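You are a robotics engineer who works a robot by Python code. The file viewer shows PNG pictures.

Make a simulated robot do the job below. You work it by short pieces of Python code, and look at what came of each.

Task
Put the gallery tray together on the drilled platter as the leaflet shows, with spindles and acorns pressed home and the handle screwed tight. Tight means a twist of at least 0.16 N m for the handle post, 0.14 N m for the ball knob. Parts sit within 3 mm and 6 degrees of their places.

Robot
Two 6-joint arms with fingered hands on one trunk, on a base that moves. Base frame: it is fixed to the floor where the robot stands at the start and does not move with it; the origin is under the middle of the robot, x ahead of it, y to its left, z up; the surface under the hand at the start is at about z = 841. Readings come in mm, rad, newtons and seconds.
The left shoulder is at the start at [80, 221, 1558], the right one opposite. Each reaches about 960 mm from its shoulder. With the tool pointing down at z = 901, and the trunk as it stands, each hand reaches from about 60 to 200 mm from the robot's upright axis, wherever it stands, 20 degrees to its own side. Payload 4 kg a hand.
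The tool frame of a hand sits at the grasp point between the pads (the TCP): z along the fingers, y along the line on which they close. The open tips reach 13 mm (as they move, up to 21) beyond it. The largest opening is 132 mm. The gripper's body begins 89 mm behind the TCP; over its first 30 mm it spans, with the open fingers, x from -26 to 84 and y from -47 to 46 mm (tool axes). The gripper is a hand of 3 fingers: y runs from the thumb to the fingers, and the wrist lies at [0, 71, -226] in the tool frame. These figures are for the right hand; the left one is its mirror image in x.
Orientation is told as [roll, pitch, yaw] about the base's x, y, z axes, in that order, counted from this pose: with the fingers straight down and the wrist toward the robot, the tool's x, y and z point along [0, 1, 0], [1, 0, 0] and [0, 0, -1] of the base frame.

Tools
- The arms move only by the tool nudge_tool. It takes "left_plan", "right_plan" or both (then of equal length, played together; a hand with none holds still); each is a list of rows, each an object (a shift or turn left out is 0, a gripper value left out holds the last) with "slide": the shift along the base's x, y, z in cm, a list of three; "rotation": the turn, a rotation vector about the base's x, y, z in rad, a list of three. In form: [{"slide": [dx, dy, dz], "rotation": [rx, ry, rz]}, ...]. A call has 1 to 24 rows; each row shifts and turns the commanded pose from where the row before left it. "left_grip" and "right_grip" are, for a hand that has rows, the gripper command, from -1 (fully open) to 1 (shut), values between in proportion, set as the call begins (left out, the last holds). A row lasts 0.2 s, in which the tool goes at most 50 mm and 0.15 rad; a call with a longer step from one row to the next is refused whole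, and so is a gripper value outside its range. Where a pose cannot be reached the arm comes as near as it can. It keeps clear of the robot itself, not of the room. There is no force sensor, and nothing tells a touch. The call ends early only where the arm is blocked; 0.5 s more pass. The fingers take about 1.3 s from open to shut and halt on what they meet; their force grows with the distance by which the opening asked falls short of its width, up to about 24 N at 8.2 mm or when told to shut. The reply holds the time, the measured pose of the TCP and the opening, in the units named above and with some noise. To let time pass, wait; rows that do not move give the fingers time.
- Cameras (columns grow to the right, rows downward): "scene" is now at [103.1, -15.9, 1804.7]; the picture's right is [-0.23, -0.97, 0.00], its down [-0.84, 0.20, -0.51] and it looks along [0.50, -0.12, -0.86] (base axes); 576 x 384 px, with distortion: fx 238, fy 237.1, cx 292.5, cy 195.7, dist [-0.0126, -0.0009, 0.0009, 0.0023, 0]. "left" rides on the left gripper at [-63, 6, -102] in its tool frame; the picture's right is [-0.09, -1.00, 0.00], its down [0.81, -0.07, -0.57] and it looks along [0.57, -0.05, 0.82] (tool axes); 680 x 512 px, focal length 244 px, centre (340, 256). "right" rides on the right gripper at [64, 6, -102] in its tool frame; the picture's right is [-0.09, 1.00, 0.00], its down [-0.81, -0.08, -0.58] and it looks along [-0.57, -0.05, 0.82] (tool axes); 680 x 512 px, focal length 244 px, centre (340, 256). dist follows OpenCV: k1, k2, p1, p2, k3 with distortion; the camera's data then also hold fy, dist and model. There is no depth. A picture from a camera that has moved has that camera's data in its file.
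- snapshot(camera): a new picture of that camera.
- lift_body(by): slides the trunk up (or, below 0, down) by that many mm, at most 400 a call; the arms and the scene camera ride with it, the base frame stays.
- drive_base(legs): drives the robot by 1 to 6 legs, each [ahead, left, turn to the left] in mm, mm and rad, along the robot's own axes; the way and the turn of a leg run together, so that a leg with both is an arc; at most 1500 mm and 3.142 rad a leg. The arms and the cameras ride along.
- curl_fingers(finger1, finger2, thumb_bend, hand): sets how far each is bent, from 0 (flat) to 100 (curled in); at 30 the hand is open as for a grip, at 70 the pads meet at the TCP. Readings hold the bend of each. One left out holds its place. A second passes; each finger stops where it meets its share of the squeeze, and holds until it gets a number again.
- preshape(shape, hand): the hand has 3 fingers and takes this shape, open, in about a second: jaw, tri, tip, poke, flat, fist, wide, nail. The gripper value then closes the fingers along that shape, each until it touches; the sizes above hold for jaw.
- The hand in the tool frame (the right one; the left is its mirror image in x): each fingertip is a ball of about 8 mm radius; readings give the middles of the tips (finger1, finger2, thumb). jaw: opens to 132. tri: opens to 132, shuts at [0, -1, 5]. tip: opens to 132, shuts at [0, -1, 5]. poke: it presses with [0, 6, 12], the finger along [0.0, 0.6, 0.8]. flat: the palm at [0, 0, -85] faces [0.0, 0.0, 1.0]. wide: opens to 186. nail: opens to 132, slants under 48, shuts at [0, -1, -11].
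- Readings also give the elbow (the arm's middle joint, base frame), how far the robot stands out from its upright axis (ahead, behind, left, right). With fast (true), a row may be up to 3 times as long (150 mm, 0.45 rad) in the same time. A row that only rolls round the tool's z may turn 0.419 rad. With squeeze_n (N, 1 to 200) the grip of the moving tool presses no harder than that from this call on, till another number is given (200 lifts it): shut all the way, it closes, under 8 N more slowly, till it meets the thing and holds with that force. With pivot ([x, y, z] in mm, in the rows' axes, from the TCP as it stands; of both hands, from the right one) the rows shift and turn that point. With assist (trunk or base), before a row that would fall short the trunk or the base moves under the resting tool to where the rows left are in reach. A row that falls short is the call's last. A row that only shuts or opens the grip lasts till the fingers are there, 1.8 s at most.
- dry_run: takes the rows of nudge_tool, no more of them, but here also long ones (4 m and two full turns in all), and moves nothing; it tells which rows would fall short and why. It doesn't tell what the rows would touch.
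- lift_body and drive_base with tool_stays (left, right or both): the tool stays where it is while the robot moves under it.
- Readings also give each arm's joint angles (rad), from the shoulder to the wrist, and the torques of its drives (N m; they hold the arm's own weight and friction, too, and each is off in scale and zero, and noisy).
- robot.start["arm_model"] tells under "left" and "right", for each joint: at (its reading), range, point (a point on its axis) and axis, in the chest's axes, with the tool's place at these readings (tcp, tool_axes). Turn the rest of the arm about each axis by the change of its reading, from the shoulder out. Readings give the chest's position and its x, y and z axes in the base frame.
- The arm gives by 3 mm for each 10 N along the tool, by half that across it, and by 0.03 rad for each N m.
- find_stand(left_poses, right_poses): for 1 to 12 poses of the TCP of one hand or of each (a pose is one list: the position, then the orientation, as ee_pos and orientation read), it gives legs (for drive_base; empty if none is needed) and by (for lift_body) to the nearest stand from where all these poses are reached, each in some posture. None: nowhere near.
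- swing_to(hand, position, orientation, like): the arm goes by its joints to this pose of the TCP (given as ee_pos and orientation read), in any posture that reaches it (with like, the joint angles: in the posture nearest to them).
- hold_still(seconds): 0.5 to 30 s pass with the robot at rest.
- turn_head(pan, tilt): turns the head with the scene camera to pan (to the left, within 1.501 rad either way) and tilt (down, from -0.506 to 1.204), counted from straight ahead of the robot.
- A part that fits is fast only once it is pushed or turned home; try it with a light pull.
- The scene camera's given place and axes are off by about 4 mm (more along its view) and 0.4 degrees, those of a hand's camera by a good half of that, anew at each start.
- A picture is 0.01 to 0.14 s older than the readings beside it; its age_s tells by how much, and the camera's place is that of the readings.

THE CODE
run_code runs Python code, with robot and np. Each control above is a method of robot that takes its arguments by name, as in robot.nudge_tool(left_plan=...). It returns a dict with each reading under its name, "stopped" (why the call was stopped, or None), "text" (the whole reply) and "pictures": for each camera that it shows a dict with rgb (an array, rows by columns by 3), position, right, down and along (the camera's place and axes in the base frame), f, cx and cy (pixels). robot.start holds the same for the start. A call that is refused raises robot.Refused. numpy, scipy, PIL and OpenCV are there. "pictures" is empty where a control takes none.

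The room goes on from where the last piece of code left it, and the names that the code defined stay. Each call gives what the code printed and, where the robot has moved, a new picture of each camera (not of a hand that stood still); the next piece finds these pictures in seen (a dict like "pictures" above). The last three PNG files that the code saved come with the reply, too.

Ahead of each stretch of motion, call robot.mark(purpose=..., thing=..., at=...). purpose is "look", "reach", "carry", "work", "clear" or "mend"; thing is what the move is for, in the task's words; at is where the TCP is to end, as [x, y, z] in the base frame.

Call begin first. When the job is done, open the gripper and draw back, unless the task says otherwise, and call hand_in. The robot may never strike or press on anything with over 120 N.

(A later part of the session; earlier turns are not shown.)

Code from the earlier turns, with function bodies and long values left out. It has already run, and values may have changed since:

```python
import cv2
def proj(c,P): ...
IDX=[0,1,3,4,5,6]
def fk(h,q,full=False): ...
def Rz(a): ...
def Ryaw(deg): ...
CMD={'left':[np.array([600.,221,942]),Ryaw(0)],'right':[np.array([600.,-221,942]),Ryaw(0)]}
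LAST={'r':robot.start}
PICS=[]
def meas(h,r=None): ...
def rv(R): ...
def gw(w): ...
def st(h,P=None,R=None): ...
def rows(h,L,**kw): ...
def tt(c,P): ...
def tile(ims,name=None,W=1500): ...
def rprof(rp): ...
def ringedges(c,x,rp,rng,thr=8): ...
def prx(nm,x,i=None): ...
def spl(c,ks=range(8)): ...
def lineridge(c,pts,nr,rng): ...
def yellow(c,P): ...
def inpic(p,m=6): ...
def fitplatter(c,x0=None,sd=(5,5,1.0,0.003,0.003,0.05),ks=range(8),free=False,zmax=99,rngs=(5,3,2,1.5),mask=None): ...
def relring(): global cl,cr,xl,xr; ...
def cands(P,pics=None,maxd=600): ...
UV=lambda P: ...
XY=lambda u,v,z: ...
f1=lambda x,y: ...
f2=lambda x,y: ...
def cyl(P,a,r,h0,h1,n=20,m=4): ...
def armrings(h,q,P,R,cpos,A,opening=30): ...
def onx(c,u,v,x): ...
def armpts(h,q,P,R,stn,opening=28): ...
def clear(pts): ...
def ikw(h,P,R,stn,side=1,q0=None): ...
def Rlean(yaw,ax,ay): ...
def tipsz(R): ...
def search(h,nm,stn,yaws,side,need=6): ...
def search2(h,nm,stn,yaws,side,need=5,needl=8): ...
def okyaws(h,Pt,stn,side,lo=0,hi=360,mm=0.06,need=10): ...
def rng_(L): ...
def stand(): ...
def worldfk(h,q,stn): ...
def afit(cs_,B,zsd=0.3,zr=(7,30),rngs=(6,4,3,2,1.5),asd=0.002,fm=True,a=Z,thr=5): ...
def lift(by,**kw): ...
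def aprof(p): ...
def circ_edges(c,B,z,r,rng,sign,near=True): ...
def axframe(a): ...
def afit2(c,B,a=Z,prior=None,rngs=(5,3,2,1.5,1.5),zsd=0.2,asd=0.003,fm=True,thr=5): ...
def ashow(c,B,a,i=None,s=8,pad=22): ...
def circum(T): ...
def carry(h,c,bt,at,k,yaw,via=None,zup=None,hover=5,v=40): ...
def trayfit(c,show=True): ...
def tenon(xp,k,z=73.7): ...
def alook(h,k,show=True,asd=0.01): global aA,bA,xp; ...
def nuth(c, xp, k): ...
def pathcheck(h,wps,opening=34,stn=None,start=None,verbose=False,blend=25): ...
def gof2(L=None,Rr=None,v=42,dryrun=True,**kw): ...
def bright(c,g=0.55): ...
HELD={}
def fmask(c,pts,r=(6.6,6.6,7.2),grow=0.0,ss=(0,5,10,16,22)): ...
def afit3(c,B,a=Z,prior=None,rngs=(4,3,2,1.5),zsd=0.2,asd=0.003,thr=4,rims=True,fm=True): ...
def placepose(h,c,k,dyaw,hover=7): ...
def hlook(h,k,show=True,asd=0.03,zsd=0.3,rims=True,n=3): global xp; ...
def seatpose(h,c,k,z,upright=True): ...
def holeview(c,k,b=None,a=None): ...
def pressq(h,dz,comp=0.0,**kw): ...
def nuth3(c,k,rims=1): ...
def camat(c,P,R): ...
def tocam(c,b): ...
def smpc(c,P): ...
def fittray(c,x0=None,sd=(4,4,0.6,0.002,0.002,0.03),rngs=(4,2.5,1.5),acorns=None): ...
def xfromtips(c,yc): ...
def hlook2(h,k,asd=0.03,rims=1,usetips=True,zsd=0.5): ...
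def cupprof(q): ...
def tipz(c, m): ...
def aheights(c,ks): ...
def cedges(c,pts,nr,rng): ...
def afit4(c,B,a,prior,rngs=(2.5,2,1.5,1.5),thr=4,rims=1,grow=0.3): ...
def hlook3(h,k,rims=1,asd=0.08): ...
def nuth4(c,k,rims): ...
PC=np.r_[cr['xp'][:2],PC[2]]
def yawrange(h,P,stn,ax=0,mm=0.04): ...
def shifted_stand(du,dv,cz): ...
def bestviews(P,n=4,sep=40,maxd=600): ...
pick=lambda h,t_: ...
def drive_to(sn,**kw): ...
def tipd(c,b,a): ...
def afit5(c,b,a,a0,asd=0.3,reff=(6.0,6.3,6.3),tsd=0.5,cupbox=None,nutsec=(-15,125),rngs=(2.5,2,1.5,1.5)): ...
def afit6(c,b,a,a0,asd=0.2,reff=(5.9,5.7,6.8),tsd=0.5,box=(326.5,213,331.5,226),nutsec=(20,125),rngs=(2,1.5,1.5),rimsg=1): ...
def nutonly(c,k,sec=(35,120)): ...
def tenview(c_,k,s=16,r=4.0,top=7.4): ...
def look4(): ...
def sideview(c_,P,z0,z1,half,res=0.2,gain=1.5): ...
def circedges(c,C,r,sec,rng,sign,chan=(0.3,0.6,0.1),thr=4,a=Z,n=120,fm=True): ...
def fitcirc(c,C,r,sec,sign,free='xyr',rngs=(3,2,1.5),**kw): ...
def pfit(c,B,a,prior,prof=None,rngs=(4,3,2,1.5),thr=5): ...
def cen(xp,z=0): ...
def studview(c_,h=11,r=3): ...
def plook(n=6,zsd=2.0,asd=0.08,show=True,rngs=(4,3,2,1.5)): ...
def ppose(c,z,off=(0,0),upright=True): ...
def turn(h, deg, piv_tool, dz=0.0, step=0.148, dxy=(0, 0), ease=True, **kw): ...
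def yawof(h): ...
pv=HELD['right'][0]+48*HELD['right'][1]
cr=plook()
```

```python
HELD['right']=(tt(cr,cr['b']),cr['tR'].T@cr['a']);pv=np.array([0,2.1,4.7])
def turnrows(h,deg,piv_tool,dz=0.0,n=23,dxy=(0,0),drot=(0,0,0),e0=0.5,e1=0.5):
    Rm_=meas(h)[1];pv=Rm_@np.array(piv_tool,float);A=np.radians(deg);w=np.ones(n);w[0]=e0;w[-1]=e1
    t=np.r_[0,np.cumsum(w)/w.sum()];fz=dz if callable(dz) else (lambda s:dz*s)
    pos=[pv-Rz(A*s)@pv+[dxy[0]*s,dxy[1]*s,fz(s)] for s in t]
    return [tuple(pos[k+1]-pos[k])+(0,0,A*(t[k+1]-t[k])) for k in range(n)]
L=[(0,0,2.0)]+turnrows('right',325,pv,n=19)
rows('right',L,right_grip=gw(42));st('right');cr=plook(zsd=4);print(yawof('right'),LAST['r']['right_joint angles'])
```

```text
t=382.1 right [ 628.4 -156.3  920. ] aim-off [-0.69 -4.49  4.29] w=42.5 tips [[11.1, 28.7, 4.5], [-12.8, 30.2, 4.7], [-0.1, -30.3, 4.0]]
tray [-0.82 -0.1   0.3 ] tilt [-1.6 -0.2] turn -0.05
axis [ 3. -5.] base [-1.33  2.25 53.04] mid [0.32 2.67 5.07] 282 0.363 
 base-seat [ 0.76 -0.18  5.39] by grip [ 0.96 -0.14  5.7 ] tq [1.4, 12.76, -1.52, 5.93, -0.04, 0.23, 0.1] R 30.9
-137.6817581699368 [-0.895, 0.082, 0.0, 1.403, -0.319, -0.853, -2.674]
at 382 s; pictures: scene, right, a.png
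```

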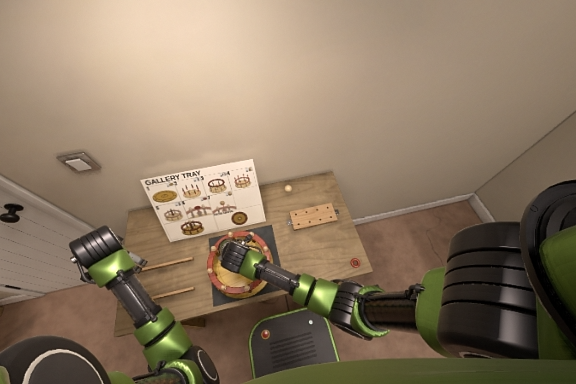

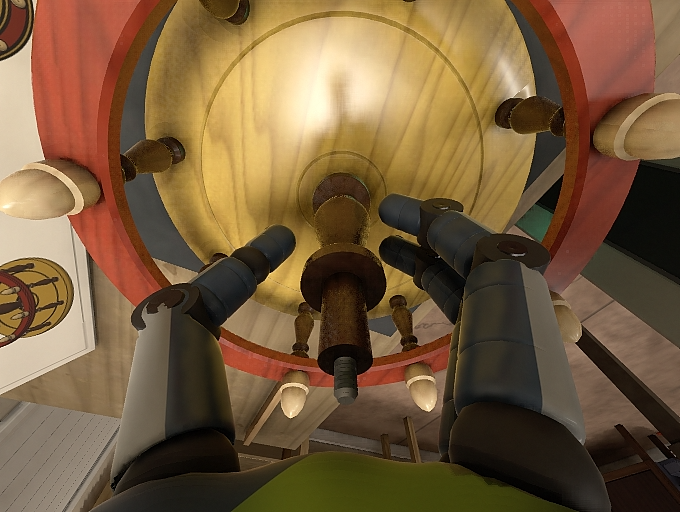

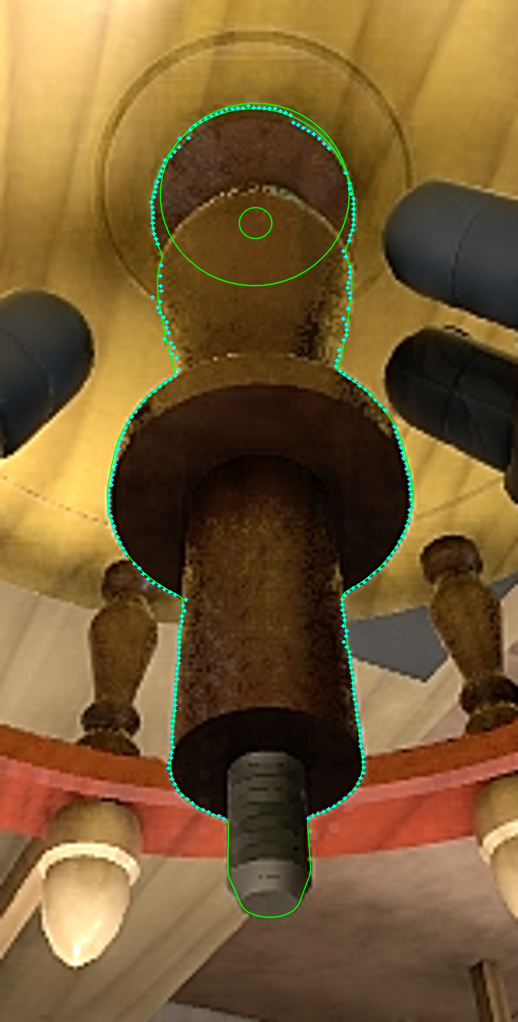

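```python
HELD['right']=(tt(cr,cr['b']),cr['tR'].T@cr['a']);pv=np.array([0.1,2.3,4.7])
L=[(0,0,0)]+turnrows('right',-325,pv,dz=lambda s:-2.5*min(1,s*8)-1.1*s,n=23)
rows('right',L,right_grip=1,squeeze_n=14);st('right');cr=plook(zsd=3);print(yawof('right'),LAST['r']['right_joint angles'])
```

```text
t=388.8 right [ 625.9 -155.4  917.5] aim-off [-1.9  -4.17  5.39] w=19.6 tips [[12.2, 15.5, 3.6], [-12.2, 16.0, 4.2], [-0.2, -16.7, 3.2]]
tray [-0.98 -0.66 -0.11] tilt [-1.7 -0.6] turn -0.05
axis [2. 1.] base [ 0.1   2.1  52.44] mid [1.06 2.42 4.45] 215 0.346 
 base-seat [0.99 0.11 4.05] by grip [-0.44  0.28  3.43] tq [0.71, 10.94, -1.98, 4.83, 0.11, 0.09, 0.27] R 18.23
-102.96051578500894 [-0.792, 0.073, 0.0, 1.407, 0.291, -0.836, 2.648]
at 389 s; pictures: scene, right, a.png
```

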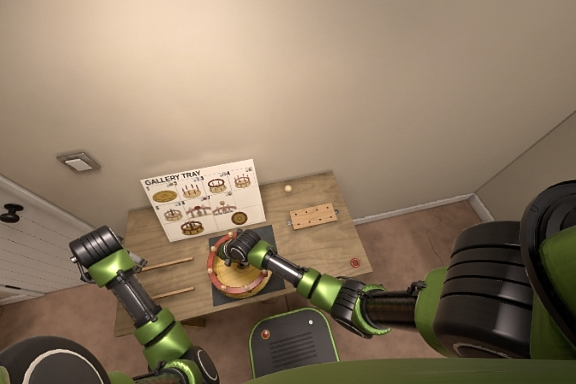

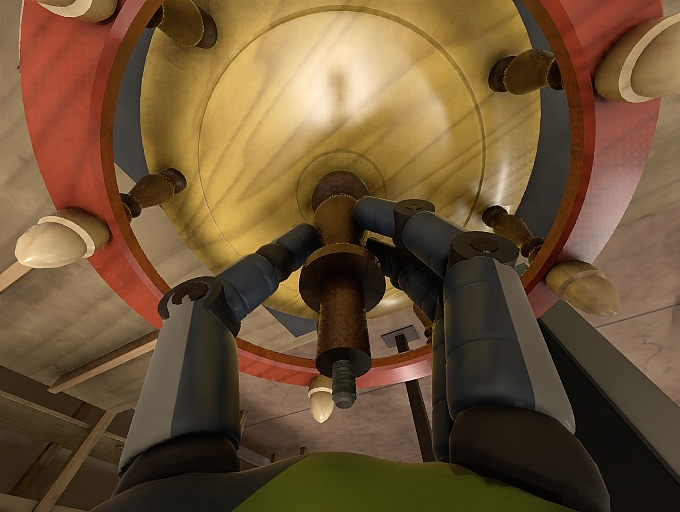

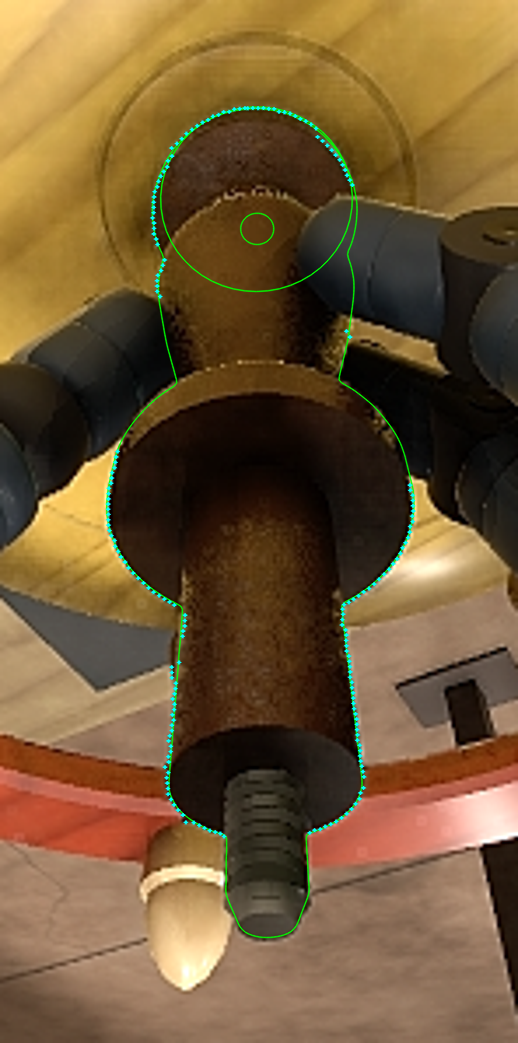

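```python
HELD['right']=(tt(cr,cr['b']),cr['tR'].T@cr['a']);pv=np.array([0.0,2.2,4.7]);HIST=[(325,5.14),(650,4.05)]
rows('right',[(0,0,2.5)]+turnrows('right',325,pv,n=18),right_grip=gw(42));st('right');cr=plook(zsd=3,show=False)
m=tt(cr,cr['b']+48*cr['a'])
if np.linalg.norm(m[:2]-[0.8,2.2])<2.0 and abs(m[2]-4.7)<3:
    HELD['right']=(tt(cr,cr['b']),cr['tR'].T@cr['a'])
    L=[(0,0,0)]+turnrows('right',-180,pv,dz=lambda s:-3.0*min(1,s*5)-0.6*s,n=14)
    rows('right',L,right_grip=1,squeeze_n=14);st('right');cr=plook(zsd=3);print(yawof('right'))
```

```text
t=393.2 right [ 627.9 -154.6  917.4] aim-off [-1.09 -2.73  2.79] w=43.3 tips [[11.4, 28.5, 4.7], [-11.2, 28.5, 4.9], [0.2, -30.0, 4.2]]
tray [-1.1   0.19 -0.83] tilt [-1.3  0. ] turn -0.1
axis [ 2. -4.] base [-0.24  2.35 53.46] mid [1.17 2.74 5.48] 269 0.35 
 base-seat [ 0.8  -0.28  4.17] by grip [ 1.2  -0.34  5.2 ] tq [0.75, 12.7, -1.19, 6.08, -0.13, 0.16, 0.11] R 30.24
t=398.2 right [ 626.2 -158.   917. ] aim-off [ 0.35 -2.96  5.99] w=20.0 tips [[12.0, 16.0, 5.0], [-12.5, 16.4, 5.0], [0.3, -18.3, 3.1]]
tray [0.11 0.87 0.17] tilt [-0.5 -1.4] turn -0.12
axis [-2.  3.] base [-0.34  1.72 52.48] mid [0.71 2.01 4.5 ] 208 0.348 
 base-seat [-0.27  0.8   3.46] by grip [0.12 1.32 2.49] tq [1.62, 18.73, -2.03, 4.79, 0.21, -0.27, 0.17] R 19.12
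42.456172619194
at 398 s; pictures: scene, right, a.png
```

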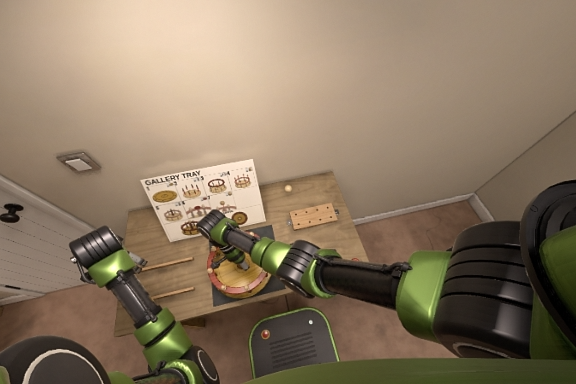

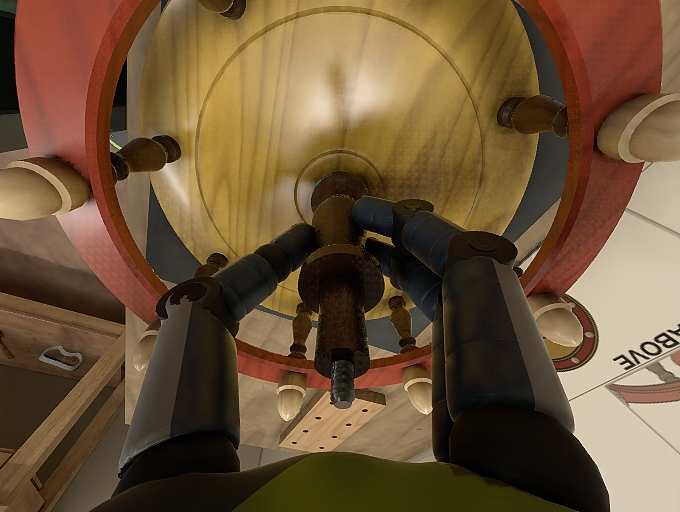

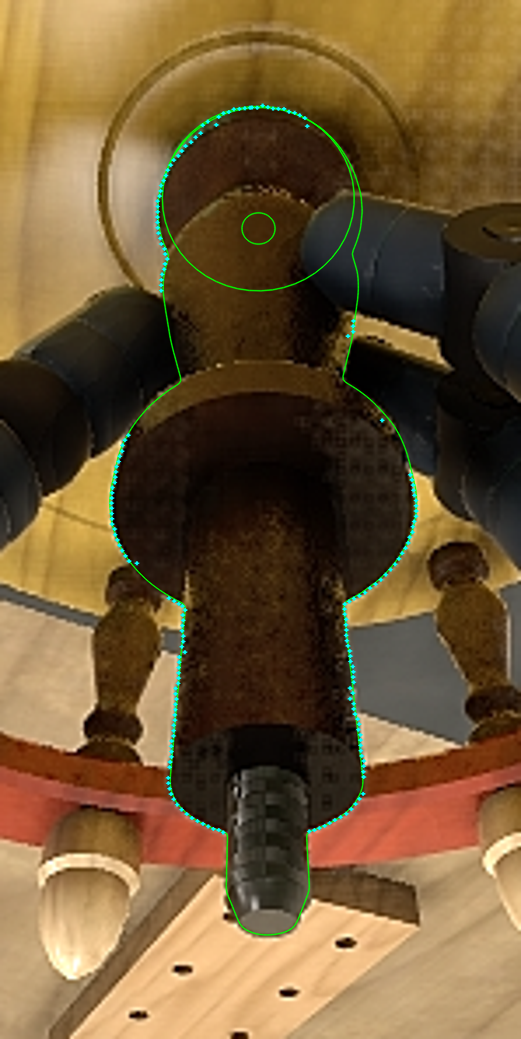

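```python
HELD['right']=(tt(cr,cr['b']),cr['tR'].T@cr['a']);HIST.append((830,3.46))
rows('right',turnrows('right',-145,pv,dz=-0.5,n=11));st('right');cr=plook(zsd=3);print(yawof('right'))
```

```text
t=400.9 right [ 626.5 -156.8  915.8] aim-off [-1.32 -5.52  5.29] w=20.3 tips [[12.0, 16.0, 5.0], [-12.5, 16.4, 5.0], [-0.1, -17.0, 2.1]]
tray [-0.19 -1.14  0.01] tilt [-0.7 -1.2] turn -0.08
axis [ 1. -0.] base [-0.46  1.91 52.47] mid [0.69 2.11 4.49] 220 0.35 
 base-seat [0.92 0.03 3.03] by grip [1.08 0.19 3.02] tq [0.08, 11.51, -2.05, 4.65, 0.13, 0.24, 0.18] R 18.55
-102.67403688744352
at 401 s; pictures: scene, right, a.png
```

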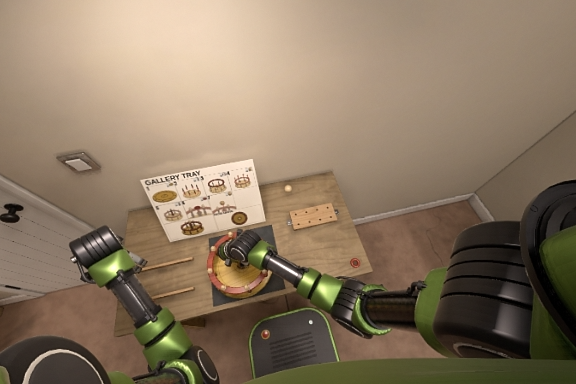

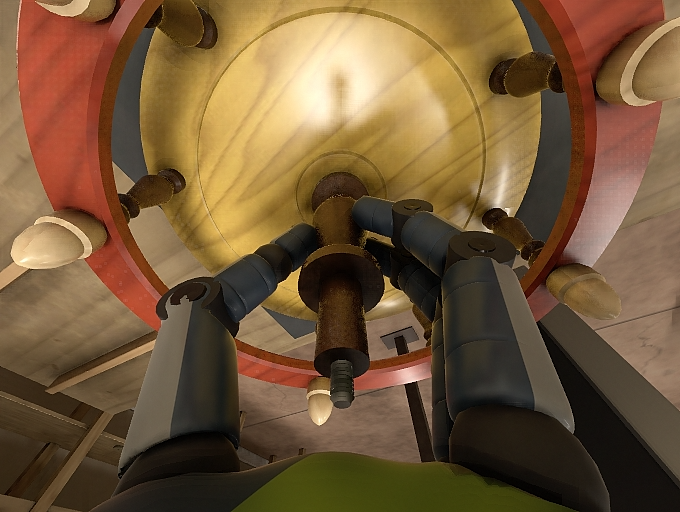

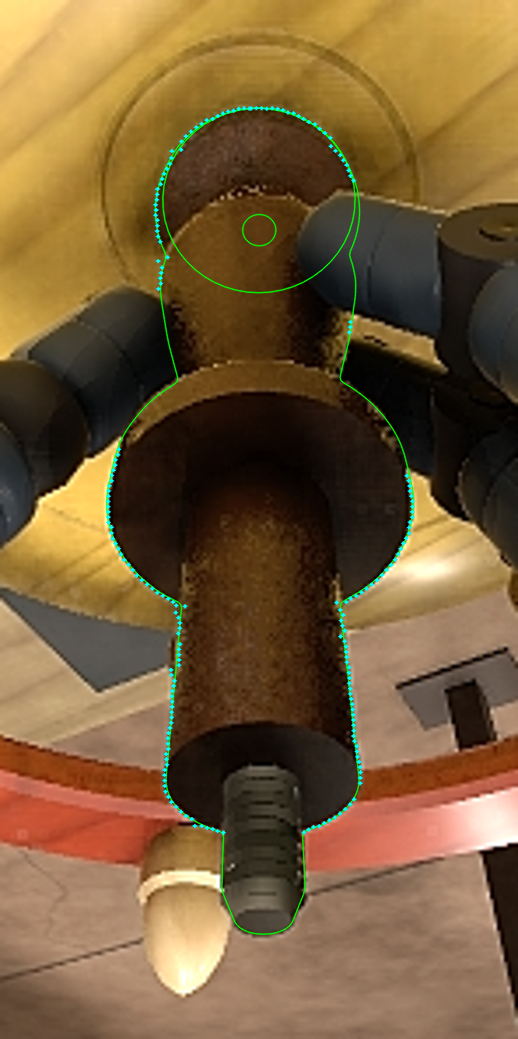

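```python
HELD['right']=(tt(cr,cr['b']),cr['tR'].T@cr['a']);HIST.append((975,3.03))
def back_and_turn(deg,n,up=2.5,pre=4.0,sq=14):
    global cr
    rows('right',[(0,0,up)]+turnrows('right',222-(yawof('right')),pv,n=18),right_grip=gw(42));st('right');cr=plook(zsd=3,show=False)
    m=tt(cr,cr['b']+48*cr['a'])
    if np.linalg.norm(m[:2]-[0.8,2.2])<2.0 and abs(m[2]-4.7)<3:
        HELD['right']=(tt(cr,cr['b']),cr['tR'].T@cr['a'])
        L=[(0,0,0)]+turnrows('right',-deg,pv,dz=lambda s:-pre*min(1,s*n/3)-deg/288*s,n=n)
        rows('right',L,right_grip=1,squeeze_n=sq);st('right');cr=plook(zsd=3);print(yawof('right'));HELD['right']=(tt(cr,cr['b']),cr['tR'].T@cr['a'])
    else: print('NOT CENTRED',m)
back_and_turn(160,13)
```

```text
t=405.4 right [ 628.5 -155.   916.8] aim-off [-0.52 -3.1   3.79] w=42.1 tips [[12.0, 28.2, 4.7], [-11.9, 29.3, 4.4], [0.5, -29.6, 4.4]]
tray [-0.74 -0.32  0.04] tilt [-1.8  0.3] turn -0.08
axis [ 2. -2.] base [-0.92  3.08 52.84] mid [0.65 3.37 4.87] 276 0.364 
 base-seat [ 0.86 -0.36  3.14] by grip [2.03 0.09 3.52] tq [1.6, 13.71, -1.75, 6.32, -0.04, 0.2, 0.09] R 30.2
t=409.7 right [ 625.3 -159.3  915.2] aim-off [-1.23 -3.77  6.74] w=20.4 tips [[11.3, 16.8, 4.9], [-12.0, 17.0, 4.2], [0.0, -15.7, 2.7]]
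tray [-0.53  0.6  -0.29] tilt [0.6 0.2] turn -0.01
axis [ 8. -4.] base [-0.03  2.61 52.24] mid [0.49 2.83 4.24] 195 0.349 
 base-seat [-0.76  0.54  1.96] by grip [0.23 0.55 1.34] tq [2.02, 19.94, -1.66, 5.15, -0.31, 0.67, 0.42] R 18.29
62.051329212668165
at 410 s; pictures: scene, right, a.png
```

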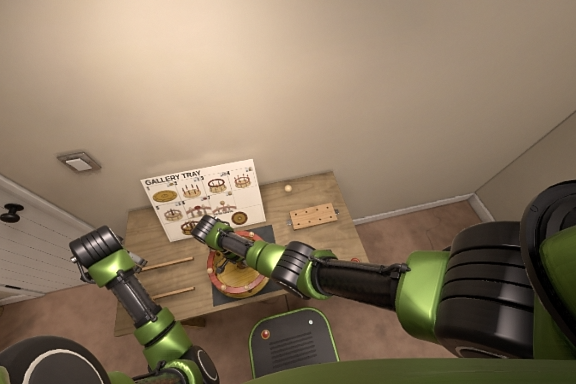

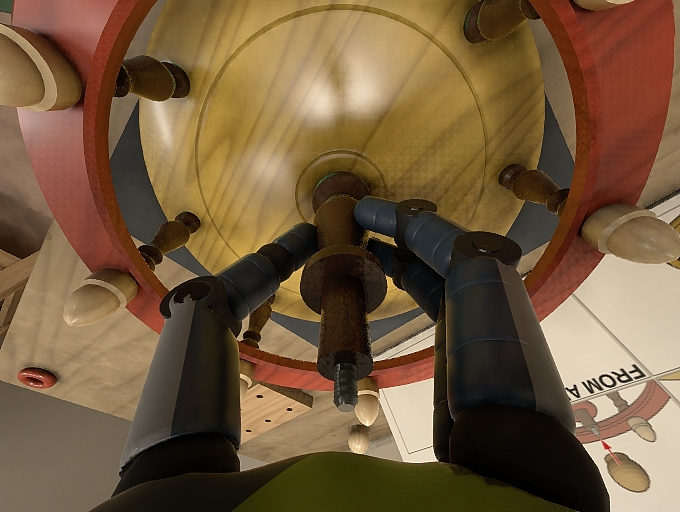

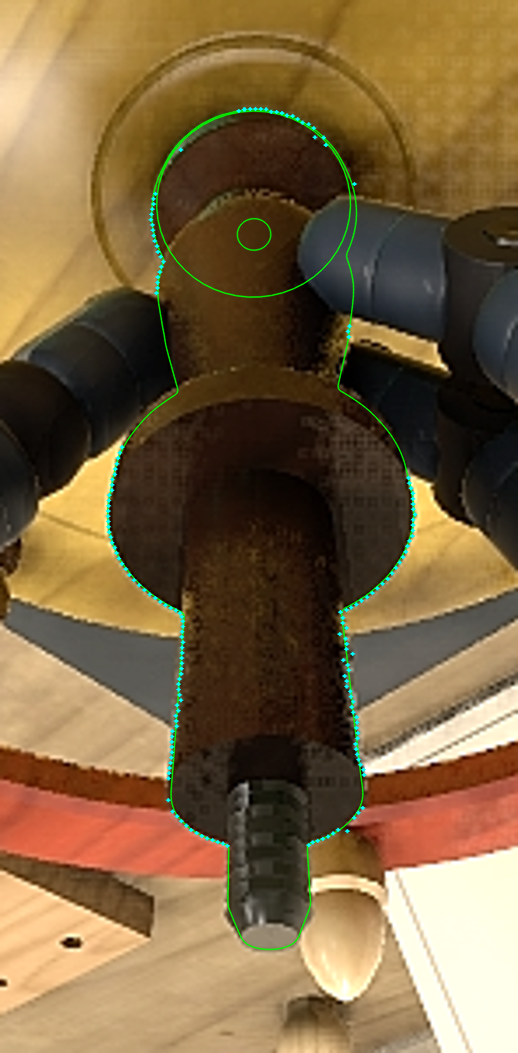

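```python
HIST.append((1135,1.96))
s=robot.snapshot(camera='right');print([k for k in s.keys()]);print(s['text'][:600])
def tqs(n=8):
    T=[]
    for j in range(n):
        s=robot.snapshot(camera='scene')
        if 'right_joint torques' in s: T.append(s['right_joint torques'])
    return np.array(T)
T=tqs();print(T)
```

```text
['stopped', 'text', 'taken', 'pictures']
taken
[]
at 410 s; pictures: none, as the robot has not moved
```

```python
c_prev=cr
rows('right',turnrows('right',-40,pv,dz=-0.1,n=5));st('right');t1=LAST['r']['right_joint torques'];cr=plook(zsd=3,show=False);print(yawof('right'))
T=[t1[6]]
for j in range(2):
    r=robot.hold_still(seconds=0.5);LAST['r']=r;T.append(r['right_joint torques'][6])
print(T)
def unwrap(c,z0=88,z1=127.5):
    b,a=c['b'],c['a'];d=c['position']-b;d-=a*(d@a);d/=np.linalg.norm(d);e=np.cross(a,d)
    zs=np.arange(z1,z0,-0.1);ts=np.radians(np.arange(-70,70,0.5));Zs,Ts=np.meshgrid(zs,ts,indexing='ij');r=np.where(Zs>118,2.9,7.25)
    W=b+Zs[...,None]*a+r[...,None]*(np.cos(Ts)[...,None]*d+np.sin(Ts)[...,None]*e)
    uv=proj(c,W.reshape(-1,3)).reshape(*Zs.shape,2).astype(np.float32);im=cv2.remap(c['rgb'].astype(np.float32),uv[...,0],uv[...,1],cv2.INTER_CUBIC)
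    return np.clip(255*(np.clip(im,0,255)/110)**0.8,0,255).astype(np.uint8)
tile([unwrap(c_prev),unwrap(cr)])
```

```text
t=411.3 right [ 624.7 -158.5  915.6] aim-off [-0.76 -4.06  7.24] w=20.2 tips [[11.3, 16.8, 4.9], [-12.7, 17.2, 4.5], [0.0, -15.7, 2.7]]
tray [0.09 0.33 0.34] tilt [-1.2 -1.3] turn -0.12
axis [-1.  2.] base [-0.16  2.69 51.94] mid [0.67 3.03 3.95] 218 0.336 
 base-seat [-0.05  0.82  2.13] by grip [-0.17  0.91  1.84] tq [2.36, 18.18, -1.57, 4.36, -0.26, 0.49, 0.26] R 18.34
21.944283553510534
[0.26, 0.27, 0.27]
at 412 s; pictures: scene, right, v202.png
```

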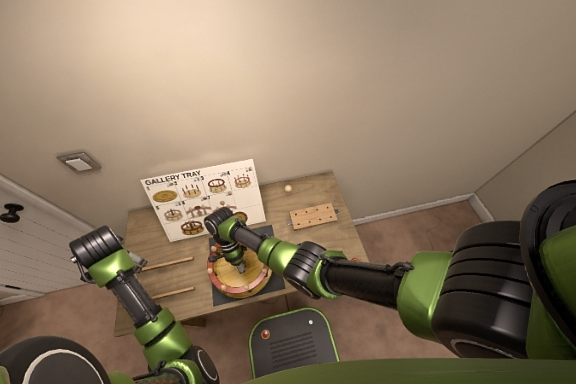

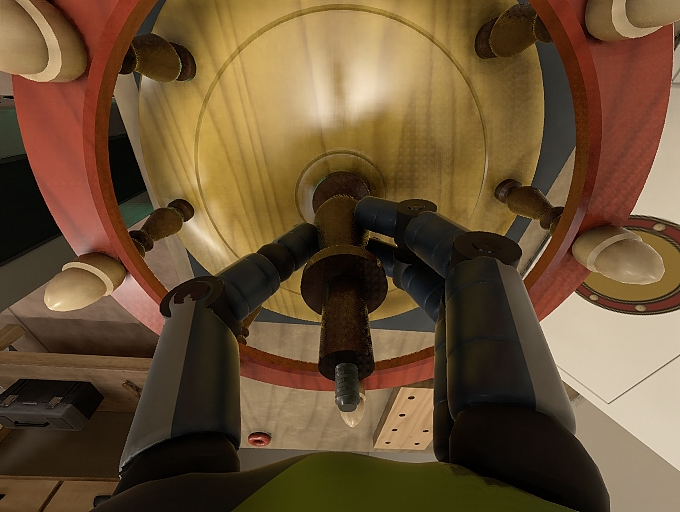

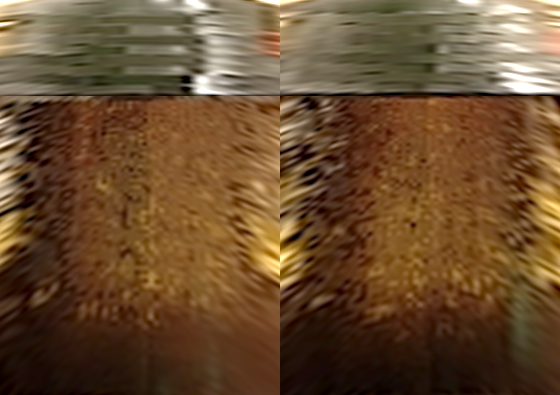

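```python
HIST.append((1175,2.13));HELD['right']=(tt(cr,cr['b']),cr['tR'].T@cr['a'])
rows('right',turnrows('right',-125,pv,dz=-0.4,n=10));st('right');cr=plook(zsd=3);print(yawof('right'))
```

```text
t=414.8 right [ 627.2 -154.6  915. ] aim-off [-0.73 -3.26  7.04] w=20.4 tips [[11.3, 16.8, 4.9], [-12.7, 17.2, 4.5], [0.0, -15.7, 2.7]]
tray [-0.14 -0.15 -0.05] tilt [-1.2 -0.5] turn -0.15
axis [-3. -1.] base [ 0.02  2.74 52.19] mid [0.7  3.29 4.2 ] 194 0.35 
 base-seat [1.07 0.22 1.7 ] by grip [0.9  0.31 1.95] tq [0.4, 10.48, -1.84, 4.16, -0.11, 0.14, 0.12] R 18.34
-103.01781156452202
at 415 s; pictures: scene, right, a.png
```

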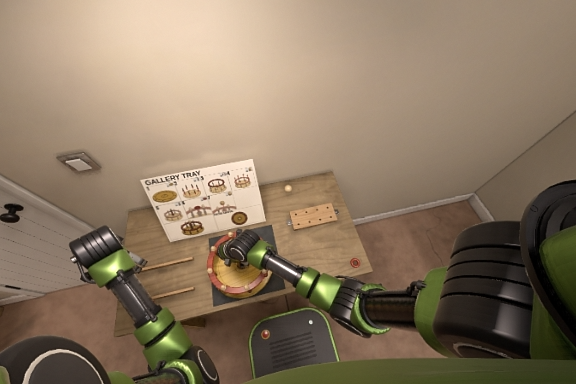

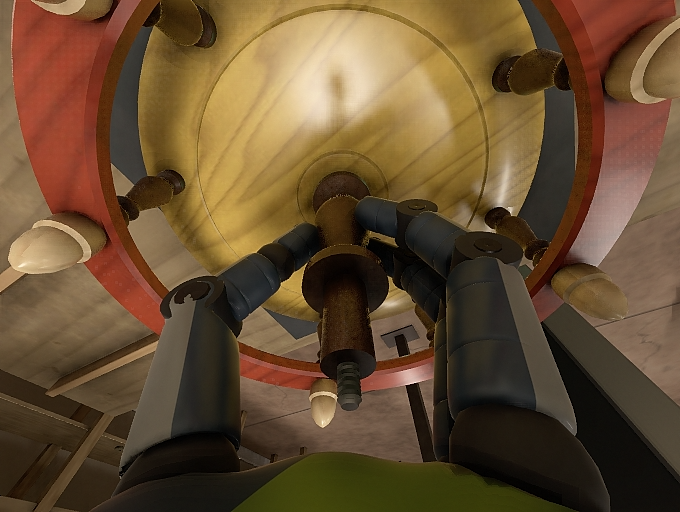

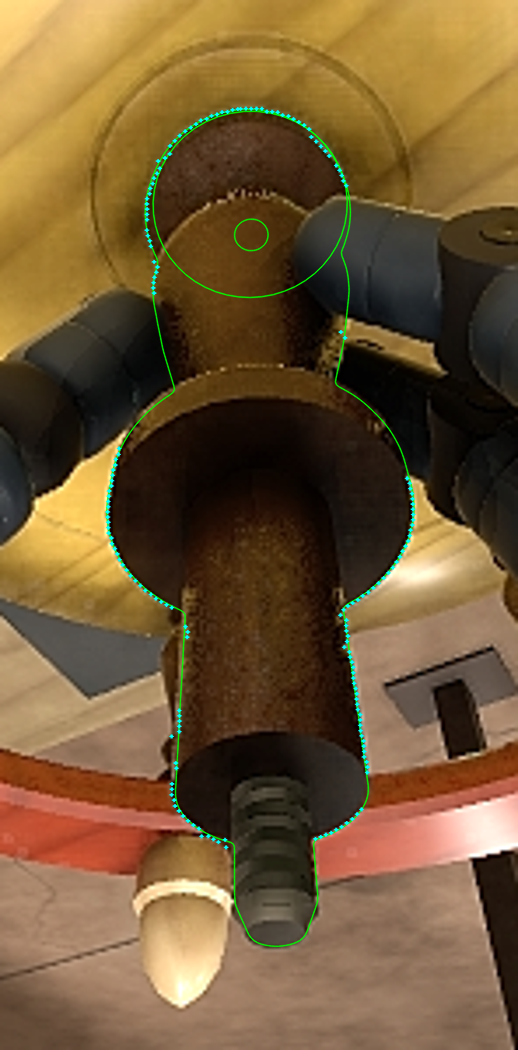

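```python
HIST.append((1300,1.7));HELD['right']=(tt(cr,cr['b']),cr['tR'].T@cr['a'])
back_and_turn(170,13,up=4.0,pre=4.0)
```

```text
t=419.2 right [ 629.5 -154.5  919.2] aim-off [ 0.39 -2.52  7.24] w=42.6 tips [[11.8, 29.1, 6.4], [-11.4, 29.2, 4.7], [0.3, -30.9, 3.9]]
tray [-0.43  0.23  0.56] tilt [-1.1  0.7] turn -0.13
axis [ 2. -4.] base [-0.67  2.85 55.52] mid [0.73 3.24 7.55] 258 0.348 
 base-seat [ 0.85 -0.34  2.07] by grip [ 1.35 -0.7   5.42] tq [0.41, 13.25, -1.84, 5.48, -0.18, 0.23, 0.16] R 30.98
t=423.5 right [ 624.4 -156.2  916. ] aim-off [-1.83 -0.81  8.63] w=19.3 tips [[11.7, 12.7, 4.2], [-11.5, 17.3, 3.8], [0.1, -17.7, 2.5]]
tray [0.53 1.11 0.56] tilt [-0.2 -0.7] turn -0.08
axis [ 11. -25.] base [-0.41  2.75 53.44] mid [-0.49  2.35  5.44] 145 0.42 
 base-seat [-1.58  3.4   0.76] by grip [-1.35  3.35 -1.33] tq [4.39, 18.44, -1.56, 4.06, -1.23, 0.21, 0.99] R 18.6
52.196455136417995
at 424 s; pictures: scene, right, a.png
```

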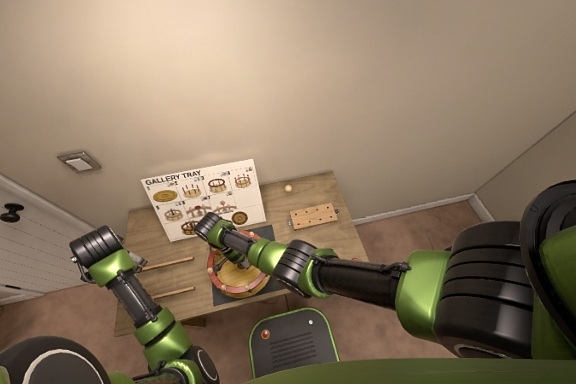

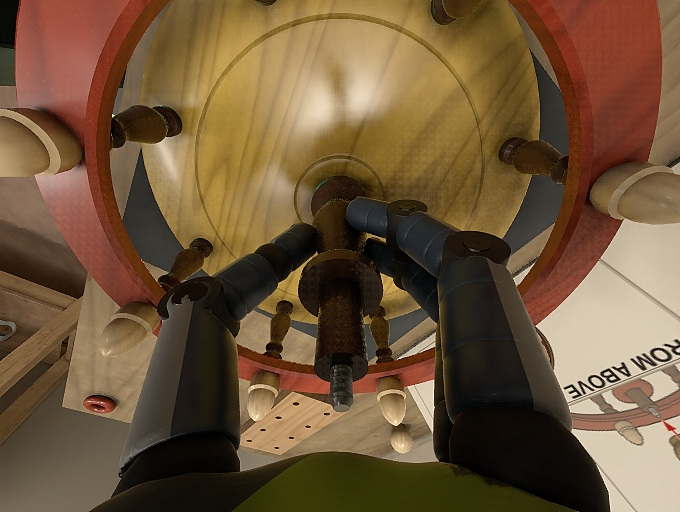

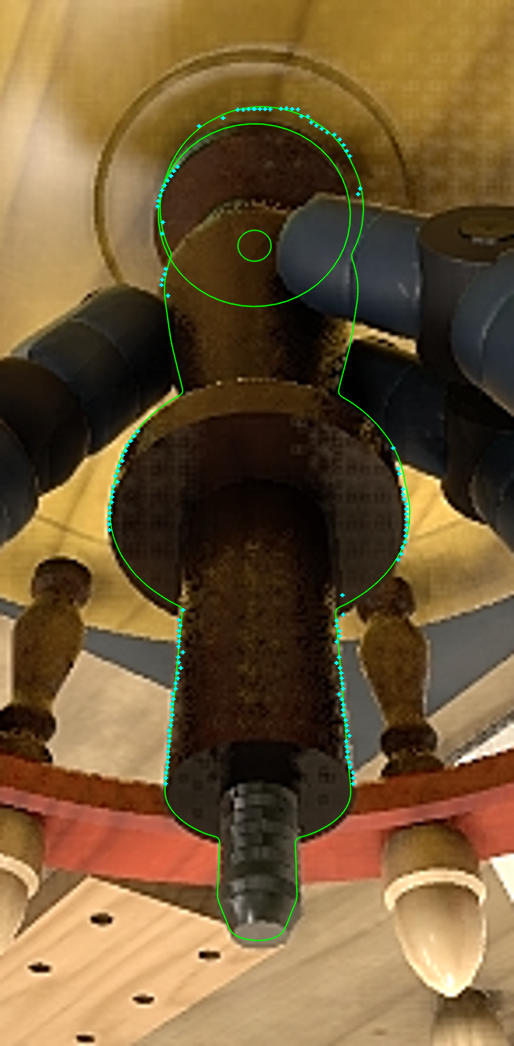

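```python
def wrenchmap(h,q,pt=(0,2.2,4.7)):
    P,Rt,pts,axs=fk(h,np.array(q,float),True);p=P+Rt@np.array(pt)
    J=np.r_[np.cross(axs,p-pts).T/1000,axs.T];return np.linalg.inv(J.T)   # wrench (chest axes) that the hand puts on the thing = M @ tau
np.set_printoptions(precision=2,suppress=True)
for c_ in PICS[-24:]:
    if c_['h']=='right' and 'xp' in c_ and np.linalg.norm((c_['tp']-PC)[:2])<10:
        q=c_['rd']['right_joint angles'];tq=np.array(c_['rd']['right_joint torques'])[IDX];M=wrenchmap('right',q);w=M@tq
        print(round(c_['rd']['time']),'yaw',round(float(np.degrees(np.arctan2(c_['tR'][1,1],c_['tR'][0,1])))),'w',c_['rd']['right_grip_width'],'tq',tq,'F',w[:3],'M',w[3:],'coef Mz',M[5])
```

```text
365 yaw -138 w 17.9 tq [ 1.38 12.56  5.29 -0.15  0.38  0.22] F [13.23 11.86 11.65] M [-2.88  3.3  -0.5 ] coef Mz [ 0.16 -0.06  0.07  0.86  0.3  -1.43]
366 yaw -138 w 17.9 tq [ 0.39 14.89  6.43 -0.1   0.15  0.2 ] F [12.8  15.53 14.91] M [-3.9   3.63 -0.85] coef Mz [ 0.15 -0.08  0.1   0.85  0.34 -1.43]
367 yaw -138 w 18.0 tq [ 1.05 13.43  6.41 -0.31  0.16  0.13] F [11.5  11.53 15.07] M [-3.09  3.13 -0.71] coef Mz [ 0.15 -0.08  0.1   0.85  0.34 -1.44]
368 yaw -138 w 18.0 tq [ 0.3  14.13  5.38  0.06  0.32  0.28] F [13.71 16.77 10.51] M [-3.83  3.59 -0.83] coef Mz [ 0.15 -0.08  0.1   0.86  0.35 -1.45]
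372 yaw 102 w 18.4 tq [ 2.05 16.93  3.61 -0.03 -0.19  0.26] F [29.75 33.14 -4.65] M [-8.07  6.84 -2.19] coef Mz [-0.11 -0.15  0.25 -0.48  0.27 -0.88]
378 yaw -103 w 18.4 tq [ 0.61 12.93  5.43  0.26 -0.01  0.33] F [13.25 12.15 12.74] M [-3.43  3.7   0.16] coef Mz [ 0.16  0.05 -0.06  0.91 -0.31 -1.5 ]
382 yaw -138 w 42.5 tq [ 1.4  12.76  5.93 -0.04  0.23  0.1 ] F [12.44 10.39 13.64] M [-2.62  3.5  -0.35] coef Mz [ 0.15 -0.08  0.1   0.86  0.35 -1.45]
389 yaw -103 w 19.6 tq [ 0.71 10.94  4.83  0.11  0.09  0.27] F [10.87  9.56 11.38] M [-2.82  2.92  0.05] coef Mz [ 0.16  0.05 -0.06  0.9  -0.32 -1.5 ]
393 yaw -138 w 43.3 tq [ 0.75 12.7   6.08 -0.13  0.16  0.11] F [10.56 11.01 14.29] M [-2.87  3.05 -0.55] coef Mz [ 0.15 -0.08  0.1   0.86  0.35 -1.46]
398 yaw 42 w 20.0 tq [ 1.62 18.73  4.79  0.21 -0.27  0.17] F [34.71 31.47 -2.85] M [-7.48  8.5   0.47] coef Mz [-0.12  0.09 -0.14 -0.59 -0.09 -0.92]
401 yaw -103 w 20.3 tq [ 0.08 11.51  4.65  0.13  0.24  0.18] F [11.53 12.15  9.77] M [-3.17  2.92  0.09] coef Mz [ 0.16  0.05 -0.06  0.9  -0.32 -1.5 ]
405 yaw -138 w 42.1 tq [ 1.6  13.71  6.32 -0.04  0.2   0.09] F [13.64 11.14 14.49] M [-2.82  3.86 -0.38] coef Mz [ 0.15 -0.09  0.1   0.86  0.36 -1.45]
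410 yaw 62 w 20.4 tq [ 2.02 19.94  5.15 -0.31  0.67  0.42] F [39.81 38.55 -9.57] M [-9.13  8.87 -0.47] coef Mz [-0.13 -0.    0.01 -0.6   0.02 -0.91]
411 yaw 22 w 20.2 tq [ 2.36 18.18  4.36 -0.26  0.49  0.26] F [36.78 28.78 -5.21] M [-6.68  8.32  1.27] coef Mz [-0.1   0.15 -0.25 -0.51 -0.23 -0.89]
415 yaw -103 w 20.4 tq [ 0.4  10.48  4.16 -0.11  0.14  0.12] F [11.02 10.77  8.91] M [-3.07  2.68  0.04] coef Mz [ 0.16  0.05 -0.07  0.89 -0.32 -1.5 ]
419 yaw -138 w 42.6 tq [ 0.41 13.25  5.48 -0.18  0.23  0.16] F [12.03 14.47 11.49] M [-3.54  3.11 -0.79] coef Mz [ 0.15 -0.08  0.1   0.86  0.35 -1.46]
424 yaw 52 w 19.3 tq [ 4.39 18.44  4.06 -1.23  0.21  0.99] F [ 43.55  34.5  -11.12] M [-9.22  9.55 -0.13] coef Mz [-0.12  0.05 -0.08 -0.6  -0.03 -0.91]
at 424 s; pictures: none, as the robot has not moved
```

```python
tq_loaded=np.array(LAST['r']['right_joint torques']);q_l=LAST['r']['right_joint angles'];R_l=meas('right')[1]
rows('right',[(0,0,0)],right_grip=gw(34));st('right');tq_free=np.array(LAST['r']['right_joint torques'])
print('released wrench',wrenchmap('right',q_l)@(tq_loaded-tq_free)[IDX],'spring back',rv(meas('right')[1]@R_l.T)*1000)
HELD['right']=(np.array([-0.4,2.3,53.0]),HELD['right'][1]);cr=plook(zsd=5,rngs=(6,4,3,2,1.5))
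```

```text
t=424.8 right [ 626.6 -158.4  914. ] aim-off [ 0.37 -3.01  6.63] w=35.5 tips [[11.6, 24.3, 5.1], [-12.3, 23.6, 5.4], [-0.4, -26.1, 4.1]]
released wrench [ -3.43 -14.18   2.8    2.8   -2.33  -0.63] spring back [ 0.17 -1.4  -5.  ]
tray [0.06 0.74 0.58] tilt [ 0.2 -1.3] turn -0.03
axis [-1. -2.] base [ 0.05  1.42 50.42] mid [1.06 1.58 2.43] 278 0.377 
 base-seat [-0.46  0.81  1.22] by grip [ 0.4   1.27 -1.36] tq [0.48, 22.0, -1.37, 4.36, 0.12, -0.35, 0.12] R 26.24
at 425 s; pictures: scene, right, a.png
```

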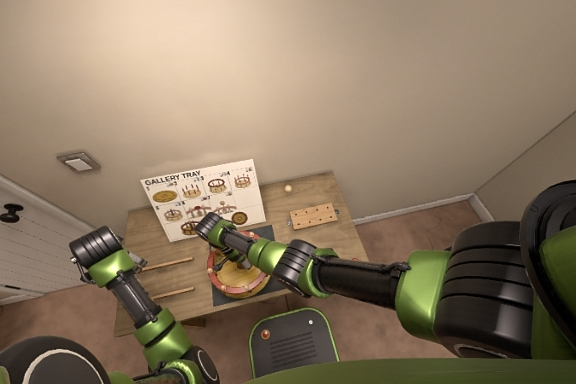

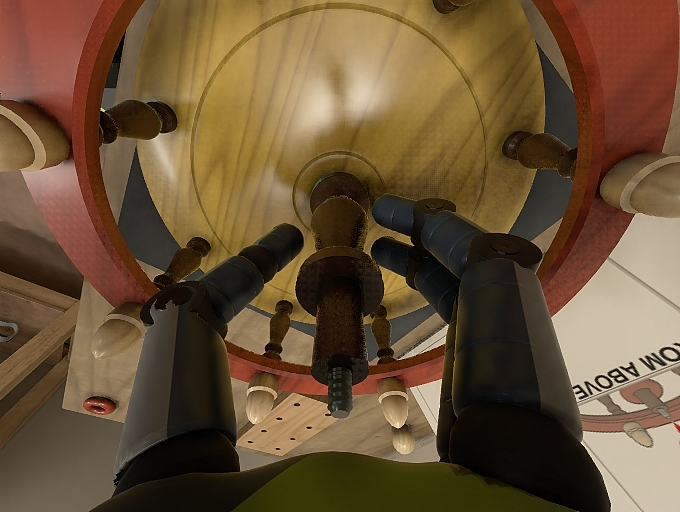

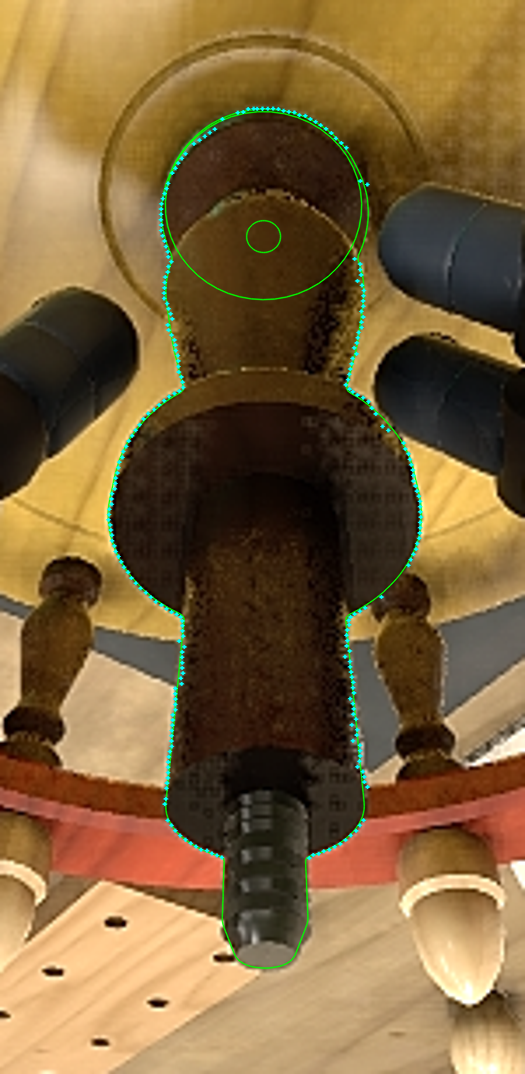

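```python
HELD['right']=(tt(cr,cr['b']),cr['tR'].T@cr['a']);pv=np.array([0.0,1.8,4.7]);c_before=cr
L=[(0,0,0),(0,0,-2.8),(0,0,-2.2)]+turnrows('right',-30,pv,dz=0,n=5)
rows('right',L,right_grip=1,squeeze_n=200);st('right');tq1=np.array(LAST['r']['right_joint torques']);q1=LAST['r']['right_joint angles']
print('M',wrenchmap('right',q1)@tq1[IDX],yawof('right'))
HELD['right']=(HELD['right'][0]+[-2.5,0,0],HELD['right'][1]);cr=plook(zsd=5,rngs=(6,4,3,2,1.5))
```

```text
t=428.0 right [ 625.1 -154.5  910.2] aim-off [-0.52  0.17  7.83] w=21.3 tips [[12.1, 13.3, 3.3], [-11.6, 17.8, 3.6], [-0.3, -16.7, 3.2]]
M [39.01 28.63 -7.33 -7.48  8.92  1.48] 22.459945569128273
tray [ 0.55  0.42 -0.35] tilt [-0.8 -1.1] turn -0.07
axis [-0.  2.] base [-3.83  1.5  48.19] mid [-2.49  1.72  0.21] 258 0.315 
 base-seat [-0.2   0.93  1.23] by grip [-0.82  2.23 -0.97] tq [3.06, 17.47, -1.47, 3.77, -0.91, 0.01, 0.67] R 18.4
at 428 s; pictures: scene, right, a.png
```

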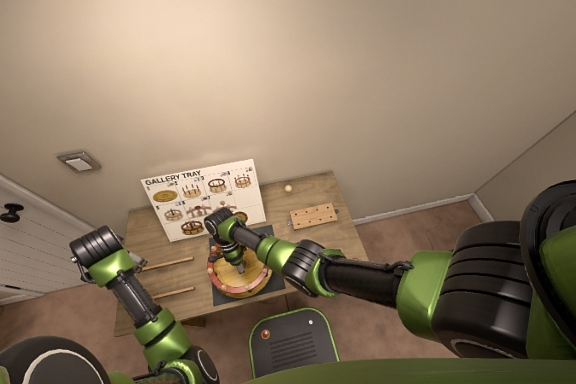

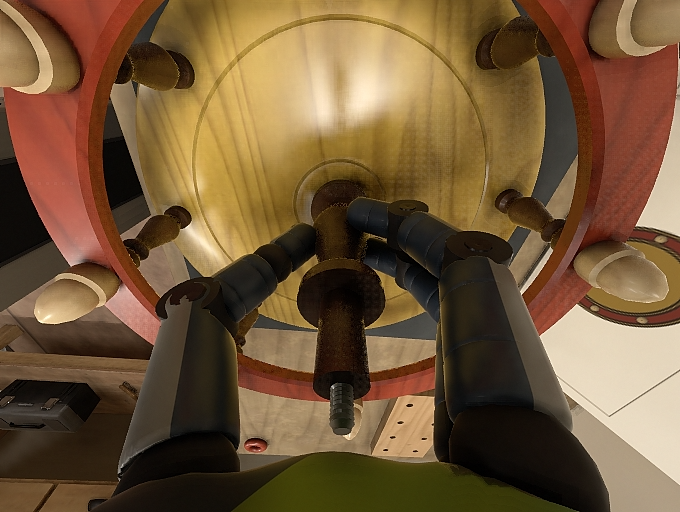

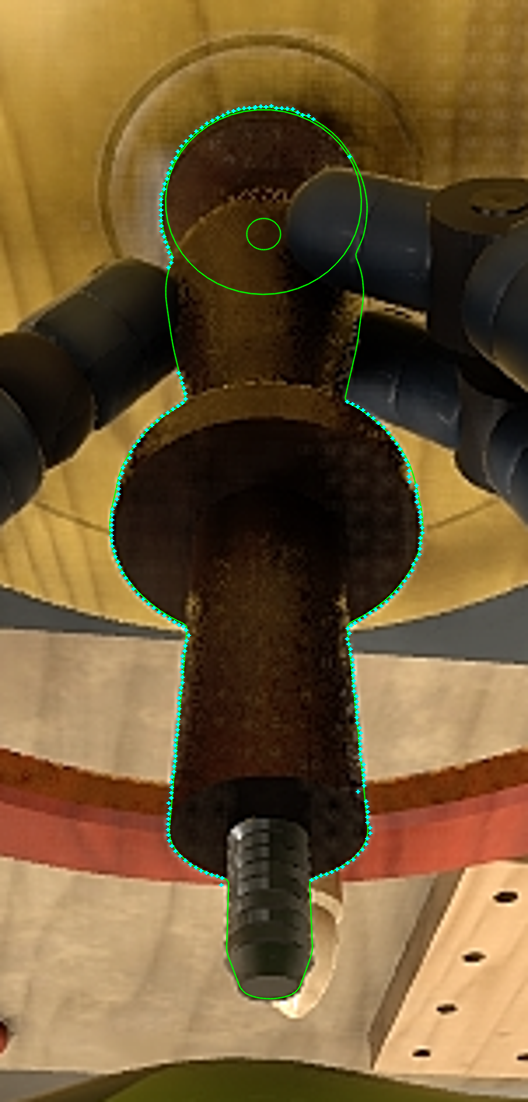

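```python
c_mid=cr;HELD['right']=(tt(cr,cr['b']),cr['tR'].T@cr['a'])
dxy=(Ryaw(yawof('right')-12)@np.array([-2.5,0,0]))[:2]
rows('right',turnrows('right',-25,pv,dz=-1.5,n=4,dxy=dxy));st('right');tq2=np.array(LAST['r']['right_joint torques'])
cr=plook(zsd=5,rngs=(6,4,3,2,1.5));print(yawof('right'))
```

```text
t=429.4 right [ 627.  -154.2  910.4] aim-off [1.11 2.16 9.53] w=21.4 tips [[12.2, 9.2, 3.0], [-12.4, 19.3, 4.5], [-0.2, -17.6, 2.4]]
tray [ 1.32 -2.25  0.69] tilt [-1.3  0.1] turn -0.89
axis [-1.  3.] base [-6.18  1.73 47.3 ] mid [-4.53  2.12 -0.67] 243 0.35 
 base-seat [0.62 1.17 1.45] by grip [0.51 3.55 0.63] tq [4.7, 11.48, -1.36, 3.0, -0.99, -1.19, 1.19] R 19.16
-2.5210142985756216
at 429 s; pictures: scene, right, a.png
```

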